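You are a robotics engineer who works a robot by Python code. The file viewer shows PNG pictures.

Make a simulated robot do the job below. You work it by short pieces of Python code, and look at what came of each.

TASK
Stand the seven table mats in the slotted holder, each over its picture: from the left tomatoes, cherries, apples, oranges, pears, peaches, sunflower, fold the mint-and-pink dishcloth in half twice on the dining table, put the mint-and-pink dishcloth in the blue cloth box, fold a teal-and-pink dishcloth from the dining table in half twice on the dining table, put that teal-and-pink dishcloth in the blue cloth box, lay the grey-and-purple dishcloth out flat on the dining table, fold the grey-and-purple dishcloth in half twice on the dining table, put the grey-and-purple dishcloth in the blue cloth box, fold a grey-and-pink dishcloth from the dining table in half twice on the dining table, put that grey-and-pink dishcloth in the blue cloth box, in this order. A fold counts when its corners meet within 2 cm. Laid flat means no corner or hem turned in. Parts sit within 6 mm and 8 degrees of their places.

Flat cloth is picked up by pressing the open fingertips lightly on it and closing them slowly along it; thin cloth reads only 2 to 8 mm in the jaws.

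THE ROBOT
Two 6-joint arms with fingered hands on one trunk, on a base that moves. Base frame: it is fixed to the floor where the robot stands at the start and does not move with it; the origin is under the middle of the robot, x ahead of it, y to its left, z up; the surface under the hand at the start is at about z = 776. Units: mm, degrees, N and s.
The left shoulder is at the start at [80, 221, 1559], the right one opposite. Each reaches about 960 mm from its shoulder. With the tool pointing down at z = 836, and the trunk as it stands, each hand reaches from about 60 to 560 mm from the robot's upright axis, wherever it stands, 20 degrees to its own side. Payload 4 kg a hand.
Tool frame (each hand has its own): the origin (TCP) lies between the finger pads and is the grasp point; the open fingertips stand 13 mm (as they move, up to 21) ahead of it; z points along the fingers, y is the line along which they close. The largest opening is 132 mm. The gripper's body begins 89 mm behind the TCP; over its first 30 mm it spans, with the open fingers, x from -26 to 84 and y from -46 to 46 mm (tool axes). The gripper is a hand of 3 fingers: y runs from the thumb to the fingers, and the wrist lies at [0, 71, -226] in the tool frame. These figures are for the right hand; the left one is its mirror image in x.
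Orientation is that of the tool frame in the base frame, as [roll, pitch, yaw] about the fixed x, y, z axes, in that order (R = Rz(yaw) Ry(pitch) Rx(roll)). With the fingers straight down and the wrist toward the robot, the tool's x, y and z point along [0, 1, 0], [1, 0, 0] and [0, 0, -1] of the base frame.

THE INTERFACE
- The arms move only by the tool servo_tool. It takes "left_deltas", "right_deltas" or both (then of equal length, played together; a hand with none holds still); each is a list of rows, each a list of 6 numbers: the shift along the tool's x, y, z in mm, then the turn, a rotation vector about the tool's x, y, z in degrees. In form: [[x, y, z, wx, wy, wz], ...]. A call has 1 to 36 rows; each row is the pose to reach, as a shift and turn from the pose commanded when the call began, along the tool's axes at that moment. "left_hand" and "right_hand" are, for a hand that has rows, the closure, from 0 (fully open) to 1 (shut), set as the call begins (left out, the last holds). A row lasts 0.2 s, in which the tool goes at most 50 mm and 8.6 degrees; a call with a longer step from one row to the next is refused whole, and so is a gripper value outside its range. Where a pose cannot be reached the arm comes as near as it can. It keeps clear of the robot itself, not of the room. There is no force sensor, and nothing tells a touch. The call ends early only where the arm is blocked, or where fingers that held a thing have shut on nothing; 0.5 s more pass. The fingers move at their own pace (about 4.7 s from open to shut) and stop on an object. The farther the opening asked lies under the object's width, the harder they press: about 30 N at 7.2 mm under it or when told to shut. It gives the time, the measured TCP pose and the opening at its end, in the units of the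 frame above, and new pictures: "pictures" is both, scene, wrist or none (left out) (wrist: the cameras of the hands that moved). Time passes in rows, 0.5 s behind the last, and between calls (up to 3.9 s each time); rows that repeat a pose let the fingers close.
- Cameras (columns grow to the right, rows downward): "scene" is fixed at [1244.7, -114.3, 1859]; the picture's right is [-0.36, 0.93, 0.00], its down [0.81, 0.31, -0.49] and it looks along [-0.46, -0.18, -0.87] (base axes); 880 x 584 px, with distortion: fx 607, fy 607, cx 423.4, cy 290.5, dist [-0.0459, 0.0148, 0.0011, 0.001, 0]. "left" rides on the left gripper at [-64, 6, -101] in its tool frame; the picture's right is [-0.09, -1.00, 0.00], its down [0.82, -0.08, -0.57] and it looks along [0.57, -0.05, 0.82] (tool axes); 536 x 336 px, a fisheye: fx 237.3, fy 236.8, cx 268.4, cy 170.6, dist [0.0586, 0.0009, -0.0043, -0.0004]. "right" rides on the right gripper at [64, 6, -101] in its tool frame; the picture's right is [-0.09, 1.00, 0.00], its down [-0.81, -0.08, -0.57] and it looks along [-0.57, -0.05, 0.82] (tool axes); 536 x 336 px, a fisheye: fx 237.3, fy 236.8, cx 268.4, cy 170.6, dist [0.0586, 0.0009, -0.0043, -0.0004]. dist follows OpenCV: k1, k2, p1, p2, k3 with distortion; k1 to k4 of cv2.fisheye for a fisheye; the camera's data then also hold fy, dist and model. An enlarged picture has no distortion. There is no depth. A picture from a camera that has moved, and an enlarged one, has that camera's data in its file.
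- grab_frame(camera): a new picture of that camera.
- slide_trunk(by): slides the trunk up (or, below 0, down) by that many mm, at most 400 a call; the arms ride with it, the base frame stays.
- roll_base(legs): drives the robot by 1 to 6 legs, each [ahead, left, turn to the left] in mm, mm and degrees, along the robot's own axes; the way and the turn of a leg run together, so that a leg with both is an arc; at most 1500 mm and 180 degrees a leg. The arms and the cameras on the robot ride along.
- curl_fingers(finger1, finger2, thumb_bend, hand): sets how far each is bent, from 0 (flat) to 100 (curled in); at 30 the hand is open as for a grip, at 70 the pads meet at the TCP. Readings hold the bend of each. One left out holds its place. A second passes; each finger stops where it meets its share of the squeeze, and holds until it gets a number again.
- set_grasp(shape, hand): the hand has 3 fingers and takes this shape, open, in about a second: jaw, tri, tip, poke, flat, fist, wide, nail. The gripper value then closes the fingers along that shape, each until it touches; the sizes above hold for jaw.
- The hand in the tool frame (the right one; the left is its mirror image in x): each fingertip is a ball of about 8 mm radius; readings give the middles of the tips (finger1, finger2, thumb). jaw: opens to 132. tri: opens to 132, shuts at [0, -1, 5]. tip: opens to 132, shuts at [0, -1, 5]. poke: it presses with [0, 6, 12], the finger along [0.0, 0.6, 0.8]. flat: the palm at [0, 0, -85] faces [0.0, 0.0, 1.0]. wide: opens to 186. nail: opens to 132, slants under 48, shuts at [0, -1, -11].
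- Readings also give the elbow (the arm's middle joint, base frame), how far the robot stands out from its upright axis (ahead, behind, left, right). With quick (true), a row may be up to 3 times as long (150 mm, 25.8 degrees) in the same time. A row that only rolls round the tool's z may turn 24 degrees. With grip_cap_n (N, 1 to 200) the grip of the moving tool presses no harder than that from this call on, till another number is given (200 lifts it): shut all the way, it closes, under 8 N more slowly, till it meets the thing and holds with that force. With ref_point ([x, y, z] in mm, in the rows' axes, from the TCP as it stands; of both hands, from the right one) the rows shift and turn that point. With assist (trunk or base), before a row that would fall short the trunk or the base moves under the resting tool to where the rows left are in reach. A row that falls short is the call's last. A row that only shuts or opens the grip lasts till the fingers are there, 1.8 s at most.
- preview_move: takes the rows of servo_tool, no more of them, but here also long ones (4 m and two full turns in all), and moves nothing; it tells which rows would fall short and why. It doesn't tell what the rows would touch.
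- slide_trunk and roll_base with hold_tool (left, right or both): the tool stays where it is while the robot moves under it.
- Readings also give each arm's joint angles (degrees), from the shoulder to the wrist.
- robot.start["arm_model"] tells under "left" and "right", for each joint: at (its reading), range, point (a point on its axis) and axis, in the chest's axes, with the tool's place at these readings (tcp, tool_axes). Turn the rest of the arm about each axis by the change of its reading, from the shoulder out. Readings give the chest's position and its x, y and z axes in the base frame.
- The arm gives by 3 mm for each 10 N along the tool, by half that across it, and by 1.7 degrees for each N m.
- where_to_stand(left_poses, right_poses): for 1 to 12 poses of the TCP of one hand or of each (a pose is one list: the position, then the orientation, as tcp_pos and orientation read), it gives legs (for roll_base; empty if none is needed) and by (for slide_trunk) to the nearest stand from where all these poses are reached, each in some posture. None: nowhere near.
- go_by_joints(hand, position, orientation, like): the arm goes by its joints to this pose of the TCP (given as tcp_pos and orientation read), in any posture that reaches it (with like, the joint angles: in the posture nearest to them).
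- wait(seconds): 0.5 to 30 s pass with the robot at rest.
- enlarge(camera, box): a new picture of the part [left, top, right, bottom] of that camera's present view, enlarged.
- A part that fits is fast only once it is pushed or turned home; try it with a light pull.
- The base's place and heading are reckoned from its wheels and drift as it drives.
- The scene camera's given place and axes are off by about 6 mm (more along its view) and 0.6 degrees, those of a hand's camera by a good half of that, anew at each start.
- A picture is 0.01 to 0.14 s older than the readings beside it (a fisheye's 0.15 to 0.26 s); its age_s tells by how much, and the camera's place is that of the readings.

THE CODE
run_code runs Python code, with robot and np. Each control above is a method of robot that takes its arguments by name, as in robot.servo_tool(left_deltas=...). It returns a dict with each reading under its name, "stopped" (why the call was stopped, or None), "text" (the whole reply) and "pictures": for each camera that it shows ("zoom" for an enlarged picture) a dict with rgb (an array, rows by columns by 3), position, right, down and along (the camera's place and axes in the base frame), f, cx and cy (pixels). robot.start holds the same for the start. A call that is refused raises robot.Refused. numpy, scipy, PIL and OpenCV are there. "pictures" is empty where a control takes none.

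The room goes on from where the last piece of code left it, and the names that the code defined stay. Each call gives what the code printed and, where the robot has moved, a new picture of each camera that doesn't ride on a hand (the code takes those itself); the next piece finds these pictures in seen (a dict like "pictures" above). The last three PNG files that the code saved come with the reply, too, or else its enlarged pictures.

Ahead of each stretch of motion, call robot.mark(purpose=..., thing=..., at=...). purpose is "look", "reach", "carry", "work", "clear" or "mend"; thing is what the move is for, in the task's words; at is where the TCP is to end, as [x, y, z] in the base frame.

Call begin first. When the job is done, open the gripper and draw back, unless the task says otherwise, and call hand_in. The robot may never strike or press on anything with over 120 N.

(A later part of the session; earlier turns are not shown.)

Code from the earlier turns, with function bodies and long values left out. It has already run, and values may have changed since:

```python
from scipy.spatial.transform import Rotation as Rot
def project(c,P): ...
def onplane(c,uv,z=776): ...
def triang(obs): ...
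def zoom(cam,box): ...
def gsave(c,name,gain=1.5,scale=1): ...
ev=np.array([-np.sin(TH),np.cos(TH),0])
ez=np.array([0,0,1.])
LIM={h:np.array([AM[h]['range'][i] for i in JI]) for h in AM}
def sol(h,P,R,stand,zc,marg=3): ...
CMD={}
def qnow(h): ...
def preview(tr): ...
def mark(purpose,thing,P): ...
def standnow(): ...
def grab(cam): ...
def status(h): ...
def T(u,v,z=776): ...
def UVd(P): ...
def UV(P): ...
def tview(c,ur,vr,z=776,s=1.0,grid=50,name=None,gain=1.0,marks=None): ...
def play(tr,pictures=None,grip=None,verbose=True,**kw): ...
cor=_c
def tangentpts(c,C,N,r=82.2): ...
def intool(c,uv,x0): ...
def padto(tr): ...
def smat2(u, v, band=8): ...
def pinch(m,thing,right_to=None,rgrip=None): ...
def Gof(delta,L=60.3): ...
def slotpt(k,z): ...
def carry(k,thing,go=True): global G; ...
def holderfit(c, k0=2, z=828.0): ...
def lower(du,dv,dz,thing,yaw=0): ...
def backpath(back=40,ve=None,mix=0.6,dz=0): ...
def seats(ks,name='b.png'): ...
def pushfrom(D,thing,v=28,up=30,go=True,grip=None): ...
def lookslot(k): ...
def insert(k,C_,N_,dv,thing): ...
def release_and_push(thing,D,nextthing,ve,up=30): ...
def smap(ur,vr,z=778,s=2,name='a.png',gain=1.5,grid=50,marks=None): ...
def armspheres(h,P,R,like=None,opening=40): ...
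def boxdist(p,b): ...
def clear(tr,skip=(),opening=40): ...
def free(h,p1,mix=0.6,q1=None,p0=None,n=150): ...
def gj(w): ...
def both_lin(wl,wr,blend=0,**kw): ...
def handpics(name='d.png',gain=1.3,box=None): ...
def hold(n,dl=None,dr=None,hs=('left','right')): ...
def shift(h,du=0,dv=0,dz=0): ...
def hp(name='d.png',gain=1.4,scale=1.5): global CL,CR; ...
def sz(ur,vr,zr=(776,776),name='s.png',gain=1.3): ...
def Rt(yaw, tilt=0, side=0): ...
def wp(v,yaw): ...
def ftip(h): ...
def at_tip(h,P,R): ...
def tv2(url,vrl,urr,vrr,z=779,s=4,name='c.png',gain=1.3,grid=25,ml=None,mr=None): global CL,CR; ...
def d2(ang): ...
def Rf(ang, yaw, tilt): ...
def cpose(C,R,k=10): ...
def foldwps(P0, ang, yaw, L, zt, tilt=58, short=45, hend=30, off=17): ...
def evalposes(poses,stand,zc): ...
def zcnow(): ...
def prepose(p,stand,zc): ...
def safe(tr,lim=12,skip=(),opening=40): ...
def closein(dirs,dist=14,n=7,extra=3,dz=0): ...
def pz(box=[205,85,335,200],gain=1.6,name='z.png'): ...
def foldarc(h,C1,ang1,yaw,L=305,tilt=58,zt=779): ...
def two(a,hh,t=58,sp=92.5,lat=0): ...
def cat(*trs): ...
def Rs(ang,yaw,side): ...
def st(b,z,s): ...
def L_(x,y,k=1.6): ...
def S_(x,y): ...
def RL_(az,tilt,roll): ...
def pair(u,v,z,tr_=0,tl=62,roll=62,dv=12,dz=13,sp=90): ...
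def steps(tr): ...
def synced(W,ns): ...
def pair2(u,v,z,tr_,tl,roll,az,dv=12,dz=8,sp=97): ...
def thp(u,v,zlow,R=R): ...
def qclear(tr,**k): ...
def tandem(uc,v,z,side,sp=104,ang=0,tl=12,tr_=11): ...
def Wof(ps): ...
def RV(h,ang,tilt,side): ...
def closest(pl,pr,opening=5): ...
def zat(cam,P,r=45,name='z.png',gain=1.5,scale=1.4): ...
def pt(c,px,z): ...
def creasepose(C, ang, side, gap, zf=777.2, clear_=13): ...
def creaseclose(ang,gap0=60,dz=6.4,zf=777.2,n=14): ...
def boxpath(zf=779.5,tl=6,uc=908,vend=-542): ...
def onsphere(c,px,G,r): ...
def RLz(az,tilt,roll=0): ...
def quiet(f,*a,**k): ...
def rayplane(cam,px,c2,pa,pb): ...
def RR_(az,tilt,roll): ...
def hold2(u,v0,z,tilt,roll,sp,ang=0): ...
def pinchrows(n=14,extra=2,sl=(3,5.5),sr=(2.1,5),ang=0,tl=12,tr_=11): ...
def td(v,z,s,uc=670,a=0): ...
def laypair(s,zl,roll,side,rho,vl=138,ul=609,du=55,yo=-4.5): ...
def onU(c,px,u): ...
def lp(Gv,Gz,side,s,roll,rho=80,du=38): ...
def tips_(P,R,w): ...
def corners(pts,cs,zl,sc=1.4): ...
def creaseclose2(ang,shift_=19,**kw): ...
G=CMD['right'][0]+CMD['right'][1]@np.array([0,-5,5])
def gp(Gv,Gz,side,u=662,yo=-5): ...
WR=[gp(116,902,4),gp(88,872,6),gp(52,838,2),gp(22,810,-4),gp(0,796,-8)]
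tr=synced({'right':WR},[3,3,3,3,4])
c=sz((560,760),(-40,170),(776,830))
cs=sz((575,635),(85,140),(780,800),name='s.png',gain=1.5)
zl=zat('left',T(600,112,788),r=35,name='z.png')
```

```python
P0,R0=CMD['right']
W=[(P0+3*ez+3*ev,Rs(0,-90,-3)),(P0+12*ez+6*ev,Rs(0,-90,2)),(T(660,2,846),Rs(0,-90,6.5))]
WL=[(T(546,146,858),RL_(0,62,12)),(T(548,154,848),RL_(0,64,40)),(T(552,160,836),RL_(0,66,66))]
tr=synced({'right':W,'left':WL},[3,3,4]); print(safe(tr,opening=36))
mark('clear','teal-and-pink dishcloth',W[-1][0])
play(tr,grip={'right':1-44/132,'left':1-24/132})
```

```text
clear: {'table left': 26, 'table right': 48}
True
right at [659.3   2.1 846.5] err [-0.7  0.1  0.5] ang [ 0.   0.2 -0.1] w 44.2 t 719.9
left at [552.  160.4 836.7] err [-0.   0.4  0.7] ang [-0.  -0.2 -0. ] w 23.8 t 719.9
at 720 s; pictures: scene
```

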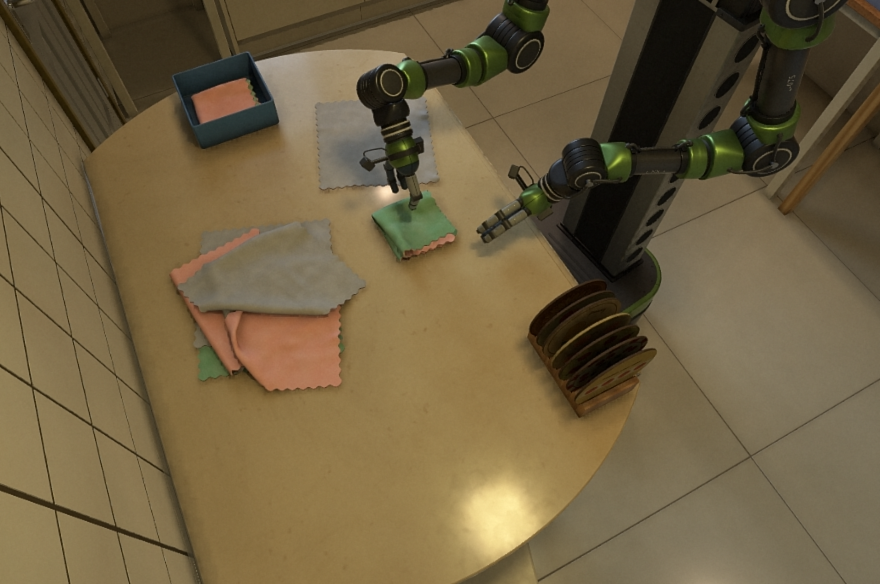

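```python
c=sz((560,760),(-60,150),(776,830))
tview(c,(560,770),(-60,140),z=790,s=4,grid=20,name='t.png',gain=1.3);
cs=sz((575,635),(80,135),(780,800),name='s.png',gain=1.5)
zl=zat('left',T(598,104,786),r=35,name='z.png')
```

```text
at 720 s; pictures: t.png, s.png, z.png
```

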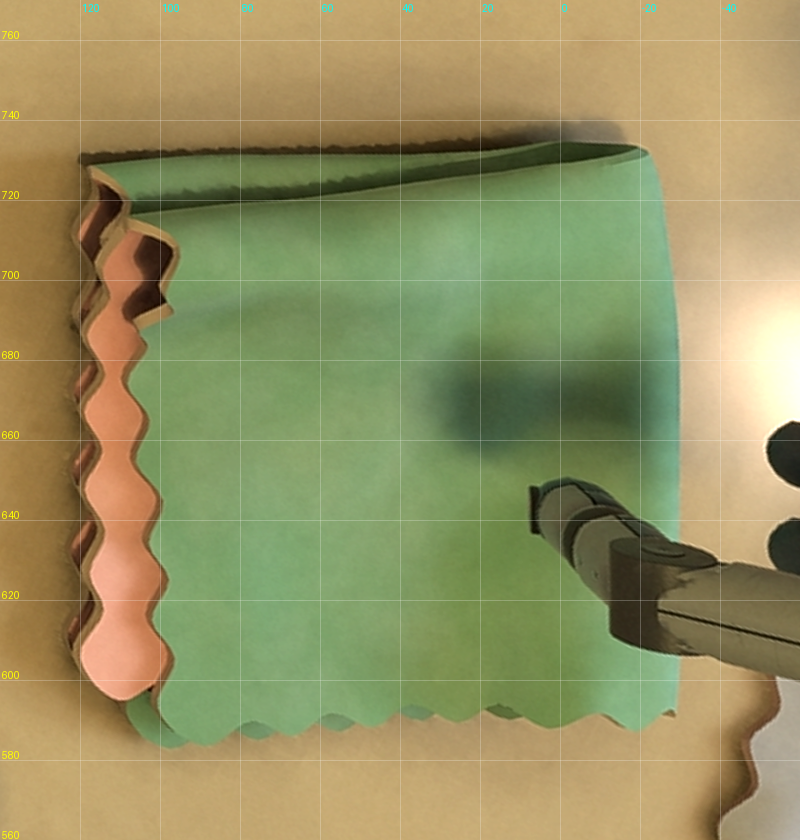

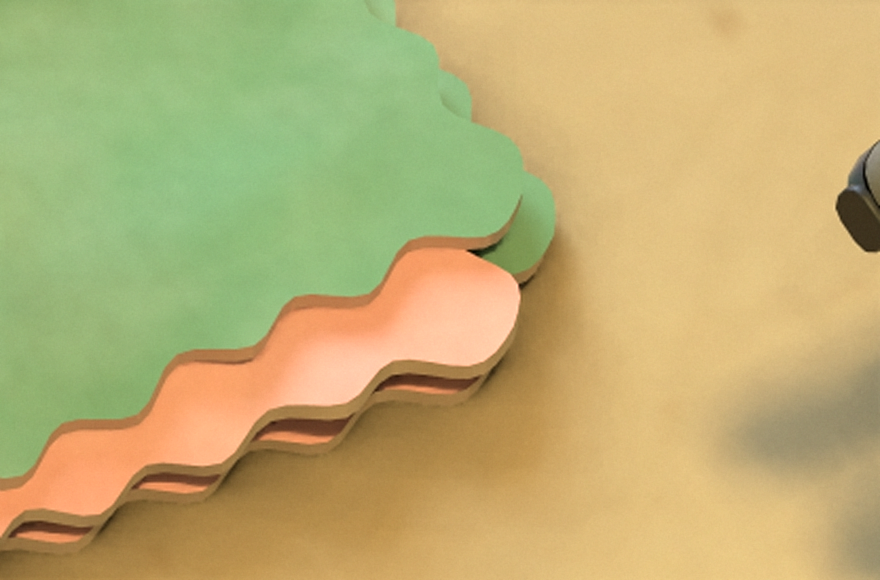

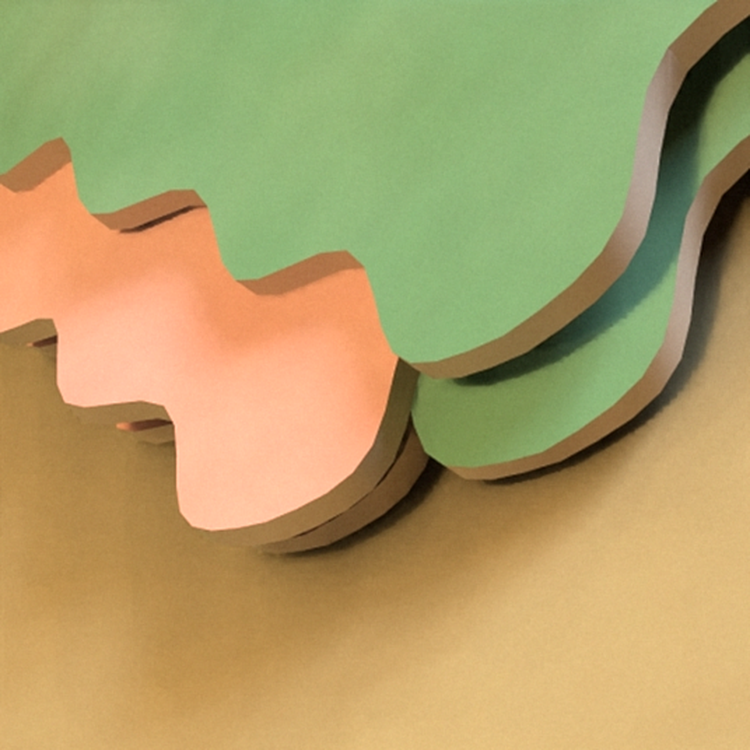

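```python
from scipy.spatial import cKDTree
def dens(p,n=20):
    p=np.array(p,float); return np.concatenate([np.linspace(p[i],p[i+1],n,endpoint=False) for i in range(len(p)-1)]+[p[-1:]])
def rect(c,px,z): return np.array([UV(np.ravel(onplane(c,q,z)))[:2] for q in px])
def lobe(a,b,cs,zl,sc=1.4,zs=np.arange(777,802,0.5)):
    A=dens(a,6); B=dens(b,6)/sc; best=[]
    for z in zs:
        ra=rect(cs,A,z); rb=rect(zl,B,z); d=cKDTree(dens(ra,4)).query(rb)[0]; best.append((np.median(d),z))
    e,z=min(best); ra=rect(cs,A,z); rb=rect(zl,B,z)
    return np.array([ra[:,0].min(),ra[:,1].max(),z]),np.array([rb[:,0].min(),rb[:,1].max(),z]),e
out={}
for k,(a,b) in {'L1':([(471,122),(505,135),(521,160),(522,192),(510,220),(485,236),(440,238),(410,238)],[(363,262),(380,320),(398,355),(420,362),(470,350),(540,315),(600,258),(628,200)]),
 'L2':([(467,252),(503,268),(519,290),(517,325),(500,352),(476,366),(430,362),(398,361)],[(172,412),(177,480),(190,524),(215,531),(270,520),(330,490),(375,440),(398,360)]),
 'L3':([(524,171),(545,182),(555,210),(550,240),(536,262),(515,275)],[(413,400),(420,445),(440,465),(480,467),(540,452),(600,418),(650,370),(675,310)])}.items():
    r=lobe(a,b,cs,zl); print(k,r); out[k]=r[0]
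print('L4',[ (lambda r:(r[:,0].min().round(1),r[:,1].max().round(1)))(rect(cs,dens([(492,368),(480,385),(462,396),(420,393),(385,390)]),z)) for z in (779.5,)], [ (lambda r:(r[:,0].min().round(1),r[:,1].max().round(1)))(rect(zl,dens([(262,545),(310,530),(360,500),(400,460),(410,425)])/1.4,z)) for z in (779.5,)])
```

```text
L1 (array([583.4,  99.6, 788. ]), array([583.5,  98.8, 788. ]), np.float64(0.6405485706553901))
L2 (array([593.6, 117.8, 785.5]), array([593.9, 116.9, 785.5]), np.float64(0.6021373562892178))
L3 (array([579.4, 103.4, 781. ]), array([579.8, 103.1, 781. ]), np.float64(0.5704400080136764))
L4 [(np.float64(601.4), np.float64(118.0))] [(np.float64(596.3), np.float64(115.3))]
at 720 s; pictures: none, as the robot has not moved
```

```python
pc=creasepose((657,-30),0,6.5,60); print(UV(pc[0]),tips_(pc[0],pc[1],44))
tr=synced({'right':[(pc[0]+22*ez,pc[1]),pc]},[3,3]); print(safe(tr,opening=44))
mark('mend','teal-and-pink dishcloth',pc[0])
play(tr,verbose=False)
play(creaseclose2(0,n=12),grip={'right':1},grip_cap_n=7); status('right')
WR=[(T(658,26,835),Rs(0,-90,12)),(T(660,84,900),Rs(0,-90,5)),(T(662,122,950),Rs(0,-90,0))]
WL=[(T(548,156,846),RL_(0,65,48)),(T(546,148,862),RL_(0,63,22)),(T(546,140,872),RL_(0,62,0))]
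tr=synced({'left':WL,'right':WR},[4,4,4]); print(safe(tr,opening=40))
mark('mend','teal-and-pink dishcloth',WR[-1][0])
play(tr,grip={'left':1-30/132,'right':1},grip_cap_n=12); status('right')
```

```text
[657.  -14.3 793.5] [array([669. , -43.5, 785.1]), array([645. , -43.5, 785.1]), array([657.,  17., 793.])]
clear: {'table left': 24, 'table right': 33}
True
right at [657.    4.4 794.3] err [-0.  -0.4  1.3] ang [-0. -0. -0.] w 0.5 t 724.3
right tips [[11.7, 5.5, 5.6], [-12.0, 5.7, 5.5], [-0.1, -15.4, 5.1]] low z [779.6 779.6 783.9] bend [71.0, 70.0, 67.0]
clear: {'table left': 27, 'table right': 30}
True
left at [545.5 140.8 872.6] err [-0.5  0.8  0.6] ang [-0.1  0.2 -0. ] w 28.8 t 727.3
right at [661.5 122.6 950.4] err [-0.5  0.6  0.4] ang [ 0.3  0.2 -0. ] w 1.4 t 727.3
right tips [[11.7, 5.5, 5.6], [-12.0, 5.7, 5.5], [0.0, -13.8, 3.8]] low z [936.8 936.8 937.7] bend [71.0, 71.0, 67.0]
at 727 s; pictures: scene
```

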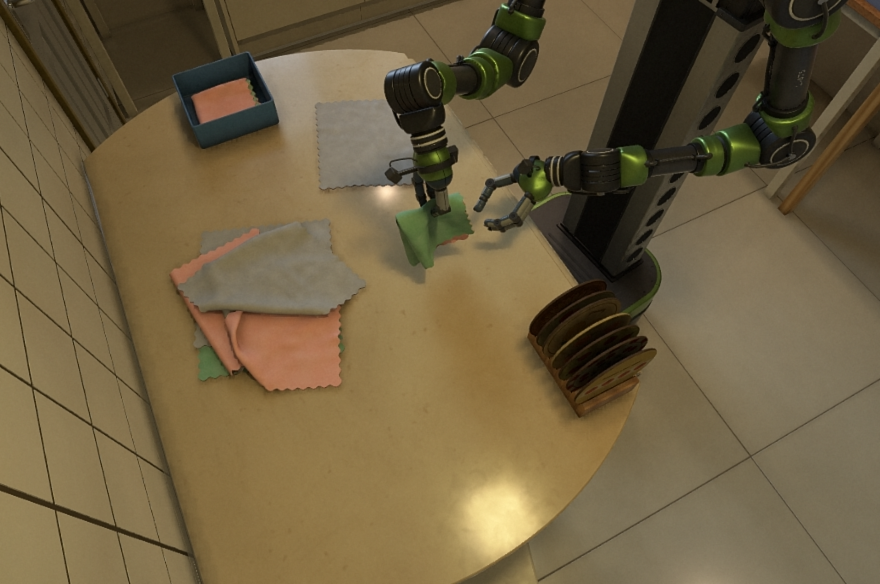

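```python
hp()
cs=sz((560,760),(40,220),(800,950))
zl=zat('left',T(610,135,850),r=70,name='z.png',gain=1.7,scale=1.8)
```

```text
at 728 s; pictures: d.png, s.png, z.png
```

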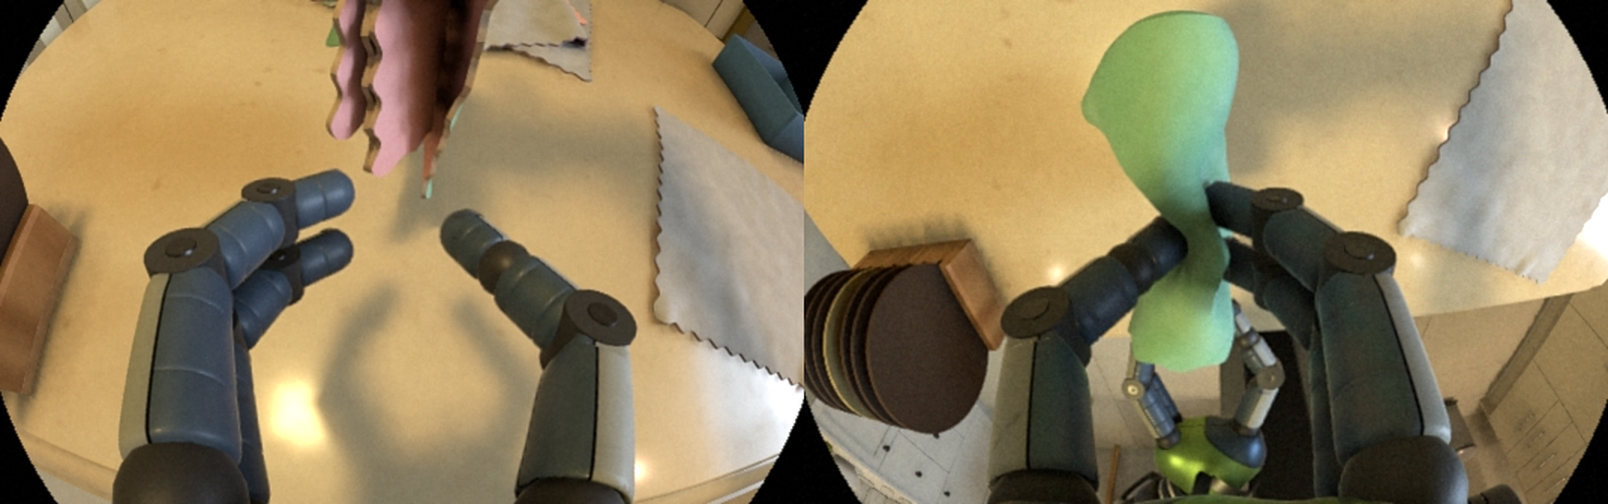

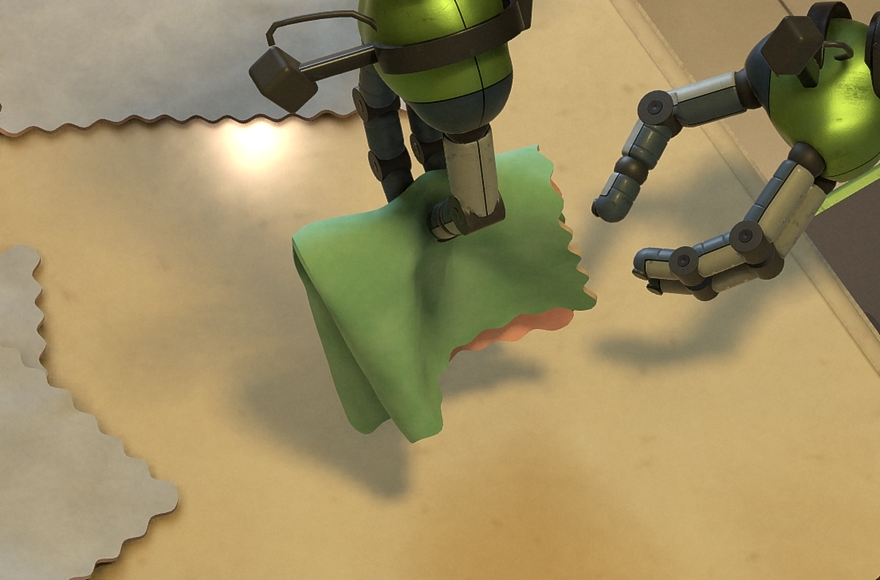

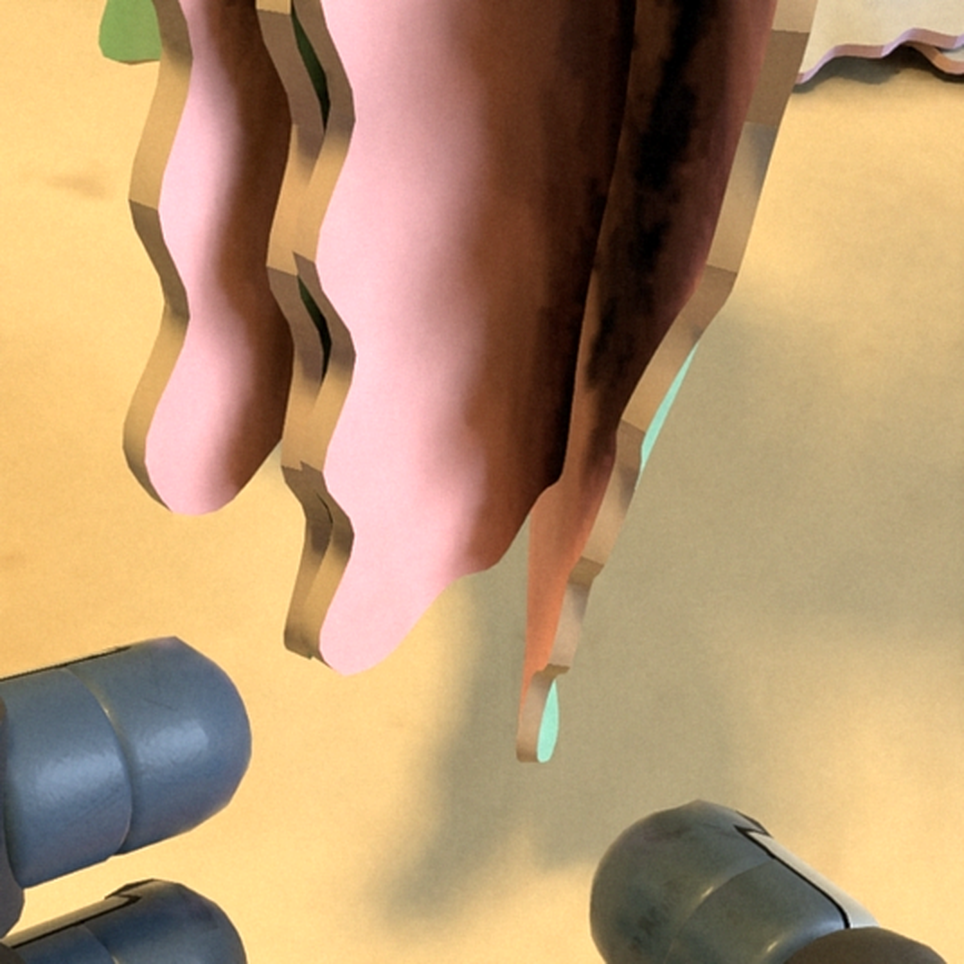

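```python
G=CMD['right'][0]+CMD['right'][1]@np.array([0,-4,5]); print(UV(G))
for k,(a,b) in {'L1':((593,306),(175,512)),'L2':((568,326),(305,658))}.items():
    r=triang([(cs,np.array(a,float)),(zl,np.array(b,float)/1.8)]); d=UVd(r[0]-G)
    print(k,UV(r[0]),r[1][0],'du',d[0],'len',np.hypot(d[1],d[2]),np.linalg.norm(d))
for u in [590,595,600,605]:
    print(u,[onU(zl,np.array(b,float)/1.8,u).round(0) for b in [(532,760),(555,668),(585,565),(632,425),(720,270),(790,35)]])
print('L3',[onU(zl,np.array(b,float)/1.8,600).round(0) for b in [(335,670),(315,470),(305,262)]])
print('L3 bottom',[onU(zl,np.array(b,float)/1.8,u).round(0) for b,u in [((490,568),625),((555,485),645)]])
```

```text
[662. 126. 945.]
L1 [589.1 168.4 869.6] 1.9039369848208654 du -72.94641546845406 len 86.50806231345472 113.15840390764124
L2 [595.6 156.7 841.2] 2.29335149738646 du -66.41662544226226 len 108.28483951488475 127.03060498912104
590 [array([590., 126., 835.]), array([590., 126., 852.]), array([590., 126., 868.]), array([590., 125., 886.]), array([590., 121., 902.]), array([590., 121., 920.])]
595 [array([595., 126., 828.]), array([595., 125., 846.]), array([595., 125., 863.]), array([595., 124., 882.]), array([595., 120., 898.]), array([595., 119., 917.])]
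600 [array([600., 125., 821.]), array([600., 125., 840.]), array([600., 124., 858.]), array([600., 123., 877.]), array([600., 118., 895.]), array([600., 118., 915.])]
605 [array([605., 124., 814.]), array([605., 124., 834.]), array([605., 123., 853.]), array([605., 122., 873.]), array([605., 117., 891.]), array([605., 117., 912.])]
L3 [array([600., 151., 836.]), array([600., 154., 868.]), array([600., 155., 891.])]
L3 bottom [array([625., 132., 830.]), array([645., 123., 826.])]
at 728 s; pictures: none, as the robot has not moved
```

```python
R=RL_(0,62,0)
WL=[(T(575,120,866),R),(T(600,119,857),R),(T(620,117,848),R)]
tr=synced({'left':WL},[4,3,4]); print(safe(tr,opening=30))
mark('mend','teal-and-pink dishcloth',WL[-1][0])
play(tr,grip={'left':1-24/132})
```

```text
clear: {}
True
left at [619.8 117.3 848.3] err [-0.2  0.3  0.3] ang [-0.   0.1  0.1] w 22.3 t 730.4
at 730 s; pictures: scene
```

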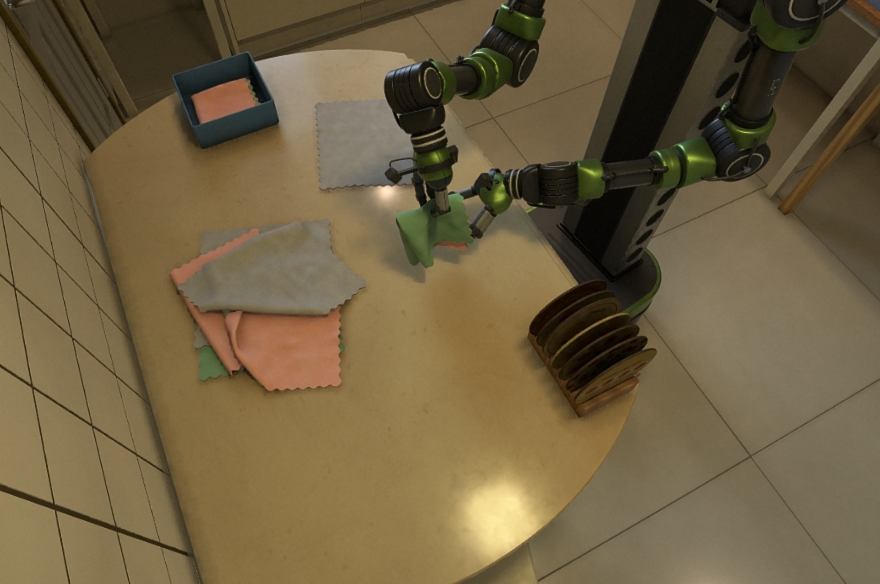

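```python
hp()
pz([170,20,370,240])
```

```text
at 730 s; pictures: d.png, z.png
```

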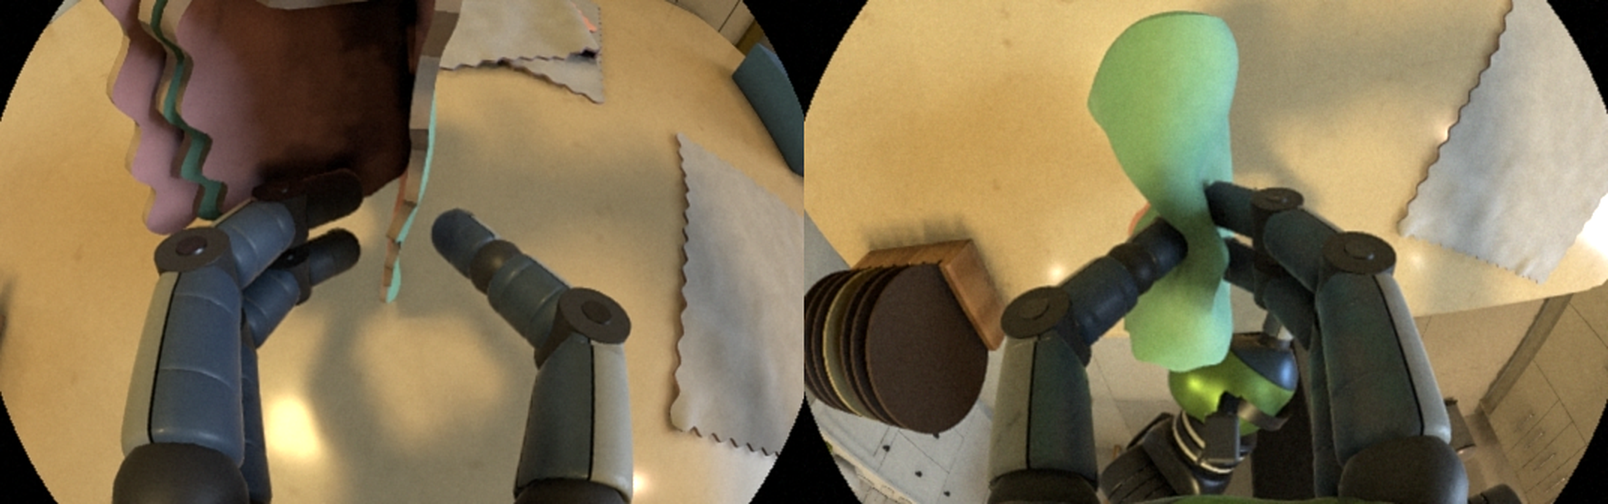

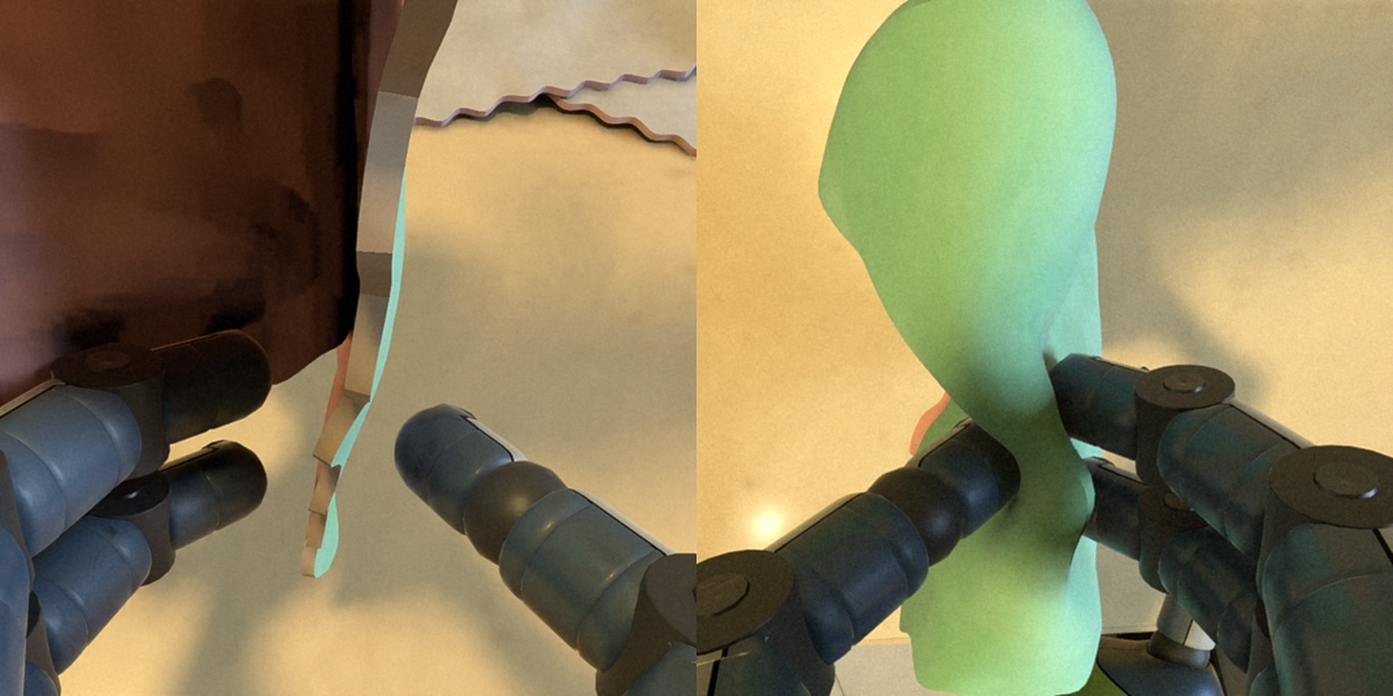

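```python
mark('mend','teal-and-pink dishcloth',CMD['left'][0])
play({'left':[CMD['left']]*4},grip={'left':1},grip_cap_n=10,verbose=False); status('left')
WL=[(T(619,135,868),RL_(0,63,28)),(T(618,150,890),RL_(0,65,58))]
WR=[gp(88,935,10,u=662,yo=-4),gp(62,892,20,u=662,yo=-4)]
tr=synced({'left':WL,'right':WR},[4,4]); print(safe(tr,opening=20))
mark('mend','teal-and-pink dishcloth',WL[-1][0])
play(tr)
# plan the rest
PLh=(T(590,190,1150),RL_(0,75,85)); PRh=(T(505,70,920),RR_(0,76,0))
print(evalposes({'left':[PLh],'right':[PRh]},standnow(),zcnow()) if False else '')
print(sol('left',*PLh,standnow(),zcnow(),marg=0.5),sol('right',*PRh,standnow(),zcnow(),marg=0.5),qnow('right'))
WL=[(CMD['left'][0]+6*ez,RL_(0,66,62)),(T(606,175,985),RL_(0,70,78)),PLh]
WR=[(CMD['right'][0]-12*ev+10*ez,Rs(0,-90,22)),(T(610,-30,930),Rt(-90,30,14)),PRh]
tr2=synced({'left':WL,'right':WR},[4,5,7]); print(safe(tr2,opening=40),steps(tr2)); preview(tr2)
```

```text
left tips [[-11.7, 5.3, 7.0], [12.2, 3.5, 5.7], [-0.2, -8.0, 4.5]] low z [847.2 826.8 837.2] bend [71.0, 71.0, 70.0]
clear: {'col left': 59}
True
left at [617.6 150.5 890.4] err [-0.4  0.5  0.4] ang [-0.1  0.2 -0.2] w 0.0 t 735.0
right at [661.4  56.6 896. ] err [-0.6  0.1  0.7] ang [-0.1  0.1 -0.1] w 1.7 t 735.0

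None None [ -3.3  11.   98.1  58.2 -90.6 111.5]
unreachable left [ 591.9  188.8 1123.6]
unreachable right [505.  70. 920.]
clear: {'col right': 27}
False (np.float64(30.282112364967002), np.float64(7.658734572994279))
left hand would fall short: row 16, 17, 18 (row 16: joint 3 at its end (1 is at the shoulder); short by 25.0 mm and 1.0 degrees; the last pose is in reach with the trunk moved by 100.0 mm; with assist the robot looks for a place from which the rows are in reach)
right hand would fall short: row 18 (row 18: joint 6 at its end (1 is at the shoulder); short by 5.0 mm and 1.0 degrees; another posture of the arm reaches the last pose; with assist the robot looks for a place from which the rows are in reach)
left fingertips at the last pose, as now bent (base frame): [[557.0, -271.0, 1154.0], [572.0, -252.0, 1152.0], [561.0, -259.0, 1141.0]]
right fingertips at the last pose, as now bent (base fra
at 735 s; pictures: scene
```

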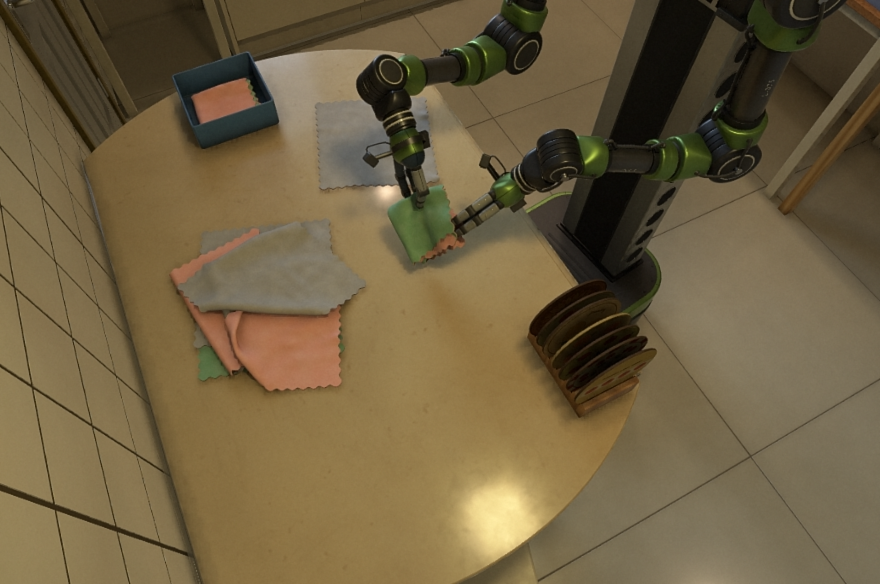

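```python
for h in ['left','right']:
    print(h,[j.get('range') for j in robot.start['arm_model'][h]['joints']] if 'joints' in robot.start['arm_model'][h] else robot.start['arm_model'][h].keys())
def rr(h,p,zc):
    s=sol(h,*p,standnow(),zc,marg=0.5); return None if s is None else s.round(0).tolist()
for zc in [1420,1470,1520]:
    print(zc,'Lhigh',rr('left',PLh,zc),'Lhigh2',rr('left',(T(620,200,1150),RL_(0,78,85)),zc))
    print('   R',rr('right',(T(530,80,920),RR_(0,76,0)),zc),rr('right',(T(530,80,920),RR_(0,70,10)),zc),rr('right',(T(600,140,900),RR_(0,76,0)),zc),rr('right',(T(600,140,900),RR_(20,76,0)),zc))
    for a in [(600,140,1048,74,80,220),(740,140,897,66,70,220),(655,140,808,62,64,220)]:
        p=hold2(*a); print('   ',a,rr('left',p[0],zc),rr('right',p[1],zc))
```

```text
left dict_keys(['at', 'range', 'point', 'axis', 'slides', 'tcp', 'tool_axes'])
right dict_keys(['at', 'range', 'point', 'axis', 'slides', 'tcp', 'tool_axes'])
1420 Lhigh None Lhigh2 [-21.0, -7.0, 143.0, -5.0, -99.0, 14.0]
   R None [-53.0, -26.0, 113.0, -42.0, -25.0, 142.0] None [-33.0, -16.0, 97.0, 86.0, -20.0, 9.0]
    (600, 140, 1048, 74, 80, 220) [-8.0, -18.0, 136.0, 6.0, -83.0, 8.0] [-39.0, -15.0, 133.0, -19.0, -89.0, 47.0]
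    (740, 140, 897, 66, 70, 220) [-6.0, 2.0, 94.0, 14.0, -70.0, 10.0] [-20.0, 0.0, 97.0, -1.0, -67.0, 40.0]
    (655, 140, 808, 62, 64, 220) [-5.0, -8.0, 92.0, 20.0, -61.0, 8.0] [-25.0, -9.0, 93.0, 2.0, -54.0, 49.0]
1470 Lhigh [-25.0, -15.0, 142.0, -7.0, -93.0, 18.0] Lhigh2 [-21.0, -12.0, 138.0, -5.0, -88.0, 15.0]
   R [-56.0, -23.0, 96.0, -104.0, -22.0, -151.0] [-53.0, -24.0, 103.0, -57.0, -19.0, 158.0] [-49.0, -10.0, 82.0, -115.0, -16.0, -143.0] [-33.0, -14.0, 85.0, 108.0, -21.0, -15.0]
    (600, 140, 1048, 74, 80, 220) [-8.0, -21.0, 129.0, 6.0, -74.0, 7.0] [-39.0, -17.0, 126.0, -19.0, -80.0, 50.0]
    (740, 140, 897, 66, 70, 220) [-6.0, 3.0, 85.0, 15.0, -62.0, 7.0] [-20.0, 1.0, 88.0, -1.0, -58.0, 40.0]
    (655, 140, 808, 62, 64, 220) [-5.0, -6.0, 81.0, 22.0, -53.0, 4.0] [-25.0, -7.0, 82.0, 2.0, -46.0, 48.0]
1520 Lhigh [-25.0, -19.0, 136.0, -7.0, -83.0, 19.0] Lhigh2 [-21.0, -16.0, 132.0, -5.0, -78.0, 16.0]
   R [-56.0, -20.0, 84.0, -122.0, -26.0, -132.0] None [-49.0, -6.0, 68.0, -137.0, -22.0, -119.0] [-33.0, -10.0, 72.0, 127.0, -26.0, -35.0]
    (600, 140, 1048, 74, 80, 220) [-8.0, -22.0, 121.0, 6.0, -65.0, 6.0] [-39.0, -18.0, 119.0, -20.0, -72.0, 53.0]
    (740, 140, 897, 66, 70, 220) [-6.0, 5.0, 75.0, 17.0, -53.0, 4.0] [-20.0, 2.0, 77.0, -1.0, -49.0, 40.0]
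    (655, 140, 808, 62, 64, 220) [-5.0, -2.0, 68.0, 25.0, -45.0, -1.0] [-25.0, -3.0, 69.0, 2.0, -36.0, 48.0]
at 735 s; pictures: none, as the robot has not moved
```

```python
print(LIM)
for zc in [1370,1400,1430]:
    print(zc,[rr('left',(T(u,190,z),RL_(0,t,85)),zc) for u,z,t in [(660,1135,82),(680,1140,85),(640,1135,88)]])
    print('   R',[rr('right',(T(u,v,z),RR_(az,t,0)),zc) for u,v,z,az,t in [(575,110,915,0,72),(650,150,890,0,72),(575,110,915,15,72),(650,150,890,15,72),(650,150,890,-15,72)]])
    p=hold2(600,140,1048,74,80,220); print('   ',rr('left',p[0],zc),rr('right',p[1],zc))
```

```text
{'left': array([[-107.,  107.],
       [ -66.,  124.],
       [   2.,  147.],
       [-164.,  164.],
       [-115.,  115.],
       [-172.,  172.]]), 'right': array([[-107.,  107.],
       [ -66.,  124.],
       [   2.,  147.],
       [-164.,  164.],
       [-115.,  115.],
       [-172.,  172.]])}
1370 [[-21.0, 1.0, 139.0, -6.0, -99.0, 13.0], [-21.0, 2.0, 137.0, -6.0, -94.0, 13.0], [-23.0, -6.0, 142.0, -8.0, -88.0, 15.0]]
   R [[-49.0, -20.0, 113.0, -41.0, -22.0, 144.0], [-42.0, -8.0, 98.0, -28.0, -16.0, 131.0], [-36.0, -24.0, 115.0, 40.0, -20.0, 60.0], [-32.0, -11.0, 101.0, 51.0, -22.0, 49.0], [-49.0, -2.0, 92.0, -64.0, -33.0, 169.0]]
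    [-8.0, -14.0, 142.0, 6.0, -93.0, 9.0] [-39.0, -10.0, 138.0, -19.0, -98.0, 44.0]
1400 [[-21.0, -3.0, 137.0, -6.0, -93.0, 14.0], [-21.0, -1.0, 134.0, -6.0, -88.0, 13.0], [-23.0, -10.0, 139.0, -8.0, -82.0, 15.0]]
   R [[-49.0, -19.0, 107.0, -51.0, -18.0, 154.0], [-42.0, -7.0, 92.0, -39.0, -12.0, 142.0], [-36.0, -23.0, 110.0, 51.0, -17.0, 49.0], [-32.0, -10.0, 95.0, 62.0, -19.0, 38.0], None]
    [-8.0, -17.0, 138.0, 6.0, -87.0, 8.0] [-39.0, -13.0, 135.0, -19.0, -92.0, 46.0]
1430 [[-21.0, -6.0, 134.0, -6.0, -87.0, 15.0], [-21.0, -4.0, 131.0, -6.0, -82.0, 14.0], [-23.0, -12.0, 136.0, -9.0, -76.0, 16.0]]
   R [[-49.0, -18.0, 102.0, -64.0, -16.0, 168.0], [-42.0, -6.0, 86.0, -62.0, -8.0, 165.0], [-36.0, -22.0, 104.0, 65.0, -14.0, 34.0], [-32.0, -9.0, 89.0, 76.0, -17.0, 23.0], None]
    [-8.0, -19.0, 135.0, 6.0, -81.0, 8.0] [-39.0, -15.0, 131.0, -19.0, -87.0, 48.0]
at 735 s; pictures: none, as the robot has not moved
```

```python
PLh=(T(665,195,1140),RL_(0,82,85)); PRh=(T(560,85,925),RR_(5,70,5))
WL=[(CMD['left'][0]+6*ez,RL_(0,66,62)),(T(640,175,985),RL_(0,72,78)),PLh]
WR=[(CMD['right'][0]-14*ev+12*ez,Rs(0,-90,22)),(T(615,0,935),Rt(-90,32,14)),PRh]
tr2=synced({'left':WL,'right':WR},[4,5,7]); ok=safe(tr2,opening=40); print(ok,steps(tr2))
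if ok:
    mark('mend','teal-and-pink dishcloth',PLh[0])
    play(tr2,grip={'right':1-40/132})
```

```text
clear: {'col right': 39}
True (np.float64(28.008277979794187), np.float64(8.14666796199711))
left at [ 665.   194.8 1140.8] err [ 0.  -0.2  0.8] ang [-0.1  0.   0.1] w 0.0 t 738.9
right at [559.6  84.4 924.9] err [-0.4 -0.6 -0.1] ang [-0.2 -0.   0. ] w 40.6 t 738.9
at 739 s; pictures: scene
```

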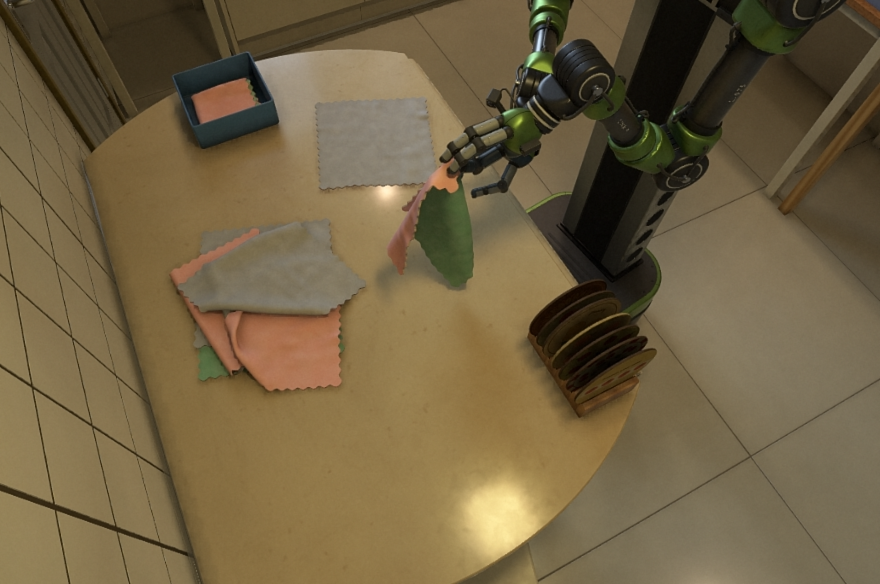

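```python
hp()
cs=sz((600,760),(100,260),(780,1150))
```

```text
at 741 s; pictures: d.png, s.png
```

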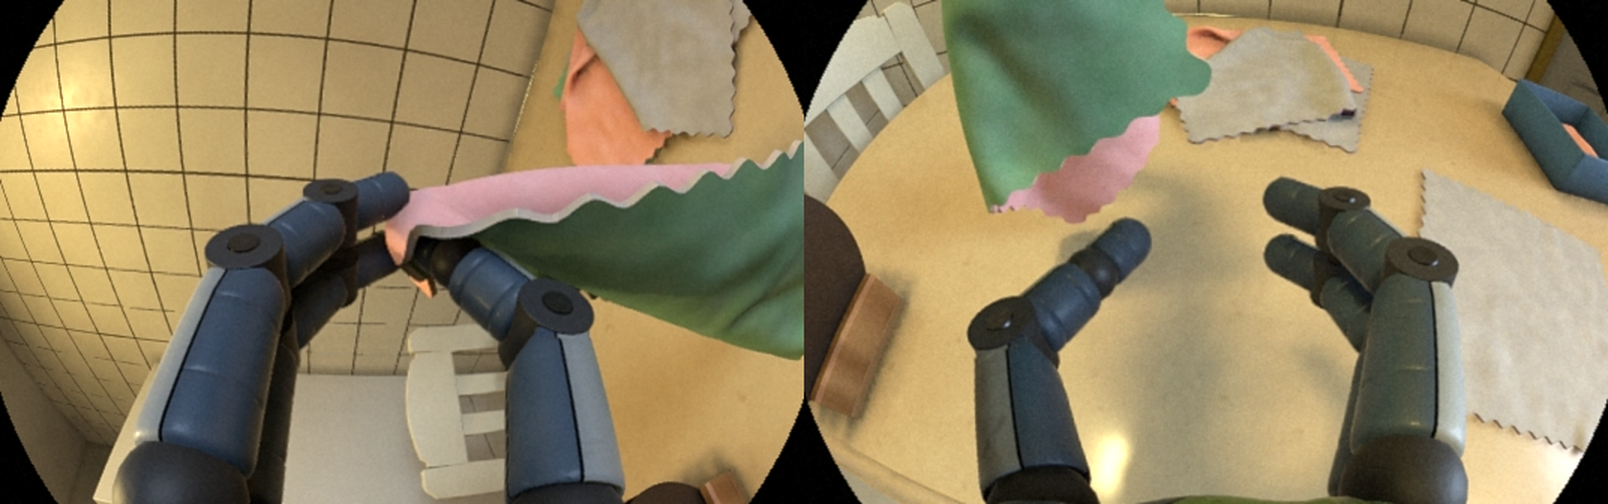

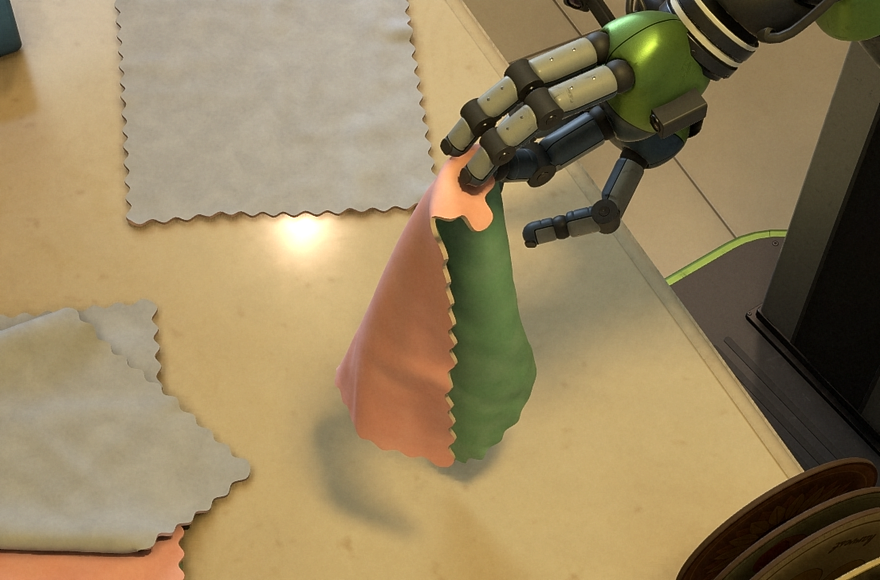

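```python
hp()
c=grab('right'); zr=zoom('right',[80,0,330,170]); gsave(zr,'z.png',1.4,1.6); zr=cor(zr,'right')
c=grab('left'); zl=zoom('left',[336,60,536,280]); gsave(zl,'z2.png',1.4,1.6); zl=cor(zl,'left')
```

```text
at 746 s; pictures: d.png, z.png, z2.png
```

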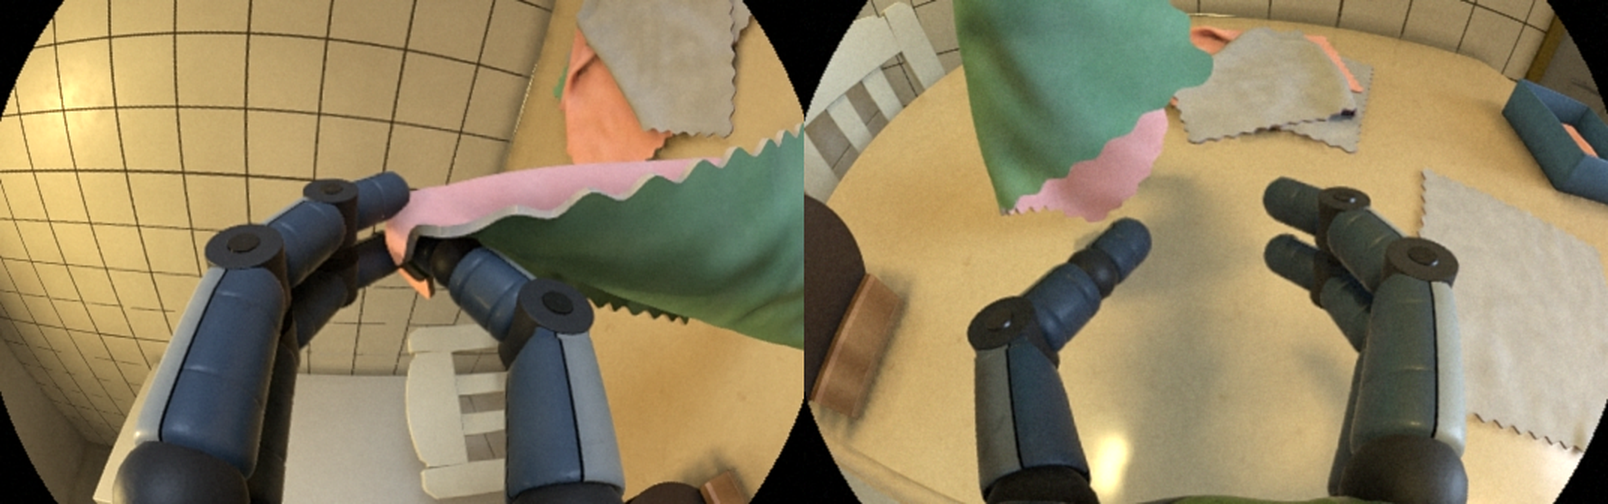

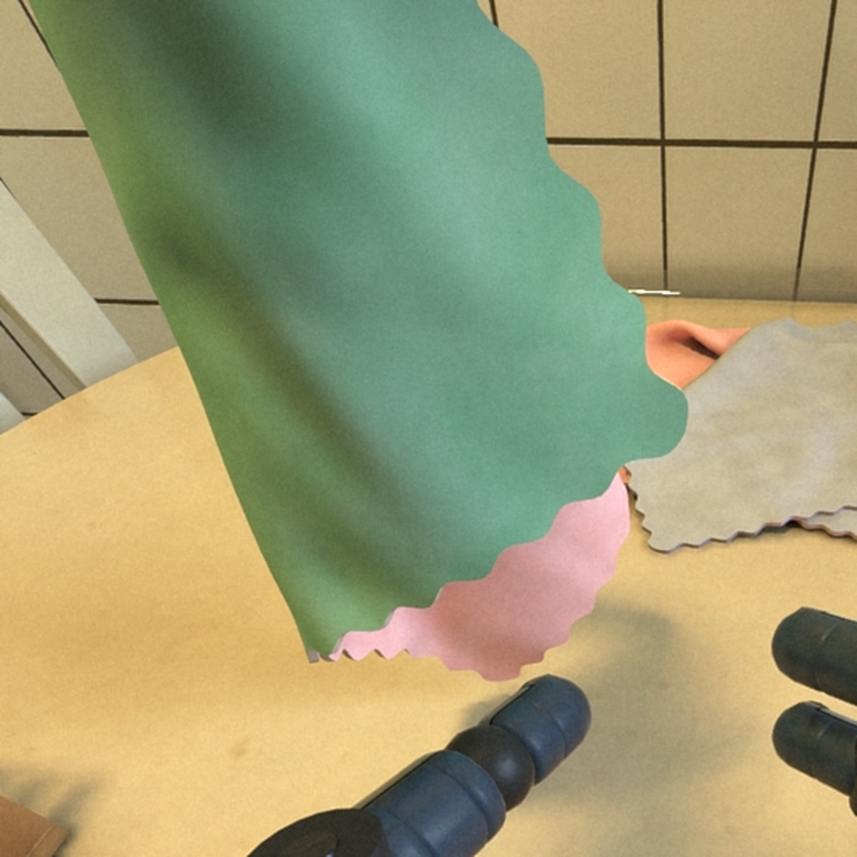

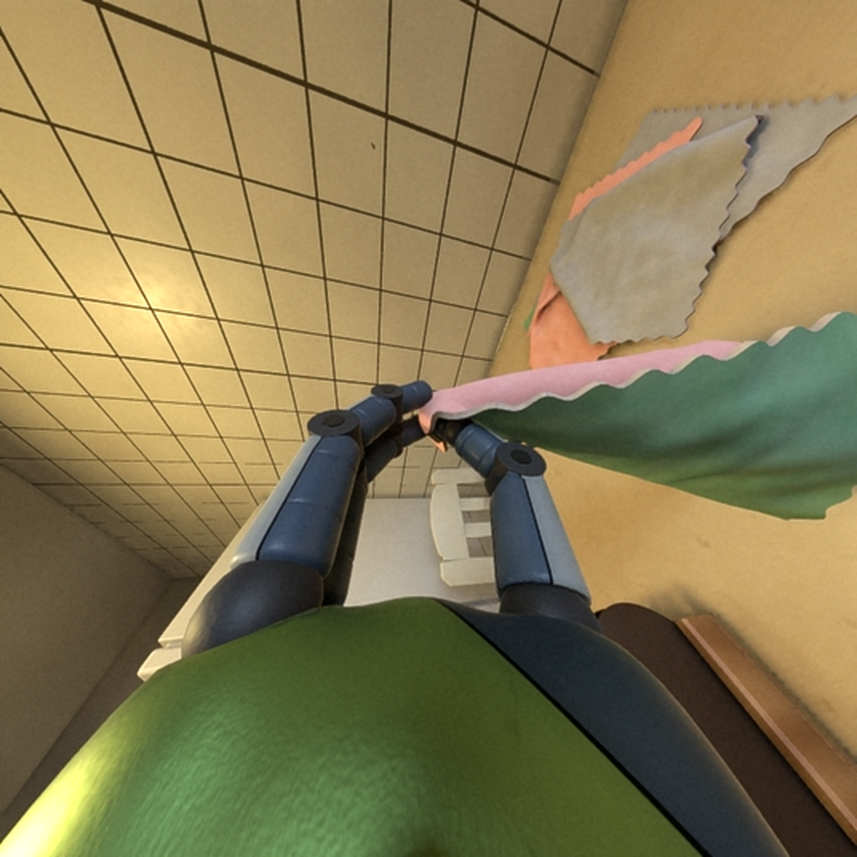

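```python
G=CMD['left'][0]+CMD['left'][1]@np.array([0,-2,5]); print(UV(G), UV(zr['position']))
for r_ in [245,252,260]:
    for px in [(686,425)]:
        o=onsphere(zr,np.array(px)/1.6,G,r_); print(r_,[UV(p) for p in np.atleast_2d(o)])
# fit a plane: crests 20.4 apart along two edges at right angles
from scipy.optimize import least_squares
top=[(688,408),(644,310),(598,205),(540,70)]; low=[(662,456),(605,497),(545,540),(490,578),(432,605)]
def ray(c,px):
    p=np.ravel(onplane(c,np.array(px,float),c['position'][2]-100)); d=p-c['position']; return d/np.linalg.norm(d)
def fitcorner(c,top,low,sc,x0,per=20.4,off=10.2):
    def model(x):
        R=Rot.from_rotvec(x[3:]).as_matrix(); 
        return np.array([x[:3]+R[:,0]*(off+per*i) for i in range(len(top))]+[x[:3]+R[:,1]*(off+per*i) for i in range(len(low))]),R
    obs=np.array(top+low,float)/sc
    f=lambda x:(project(c,model(x)[0])-obs).ravel()
    s=least_squares(f,x0); return s.x[:3],model(s.x)[1],np.sqrt(np.mean(s.fun**2))
R0=np.stack([ez,ev,np.cross(ez,ev)],1)
C,Rc_,e=fitcorner(zr,top,low,1.6,np.r_[T(650,110,900),Rot.from_matrix(R0).as_rotvec()])
print(UV(C),UVd(Rc_[:,0]*100),UVd(Rc_[:,1]*100),e,np.linalg.norm(C-G))
```

```text
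[ 669.7  194.8 1137.3] [ 484.6   79.7 1023.2]
245 [array([701.5,  96.9, 915. ])]
252 [array([713.6,  97.9, 908.9])]
260 [array([726.6,  98.9, 902.5])]
[637.5  87.5 943.7] [ 4.5 44.8 89.3] [-34.2  84.7 -40.7] 2.1260241475856554 223.74482508345415
at 746 s; pictures: none, as the robot has not moved
```

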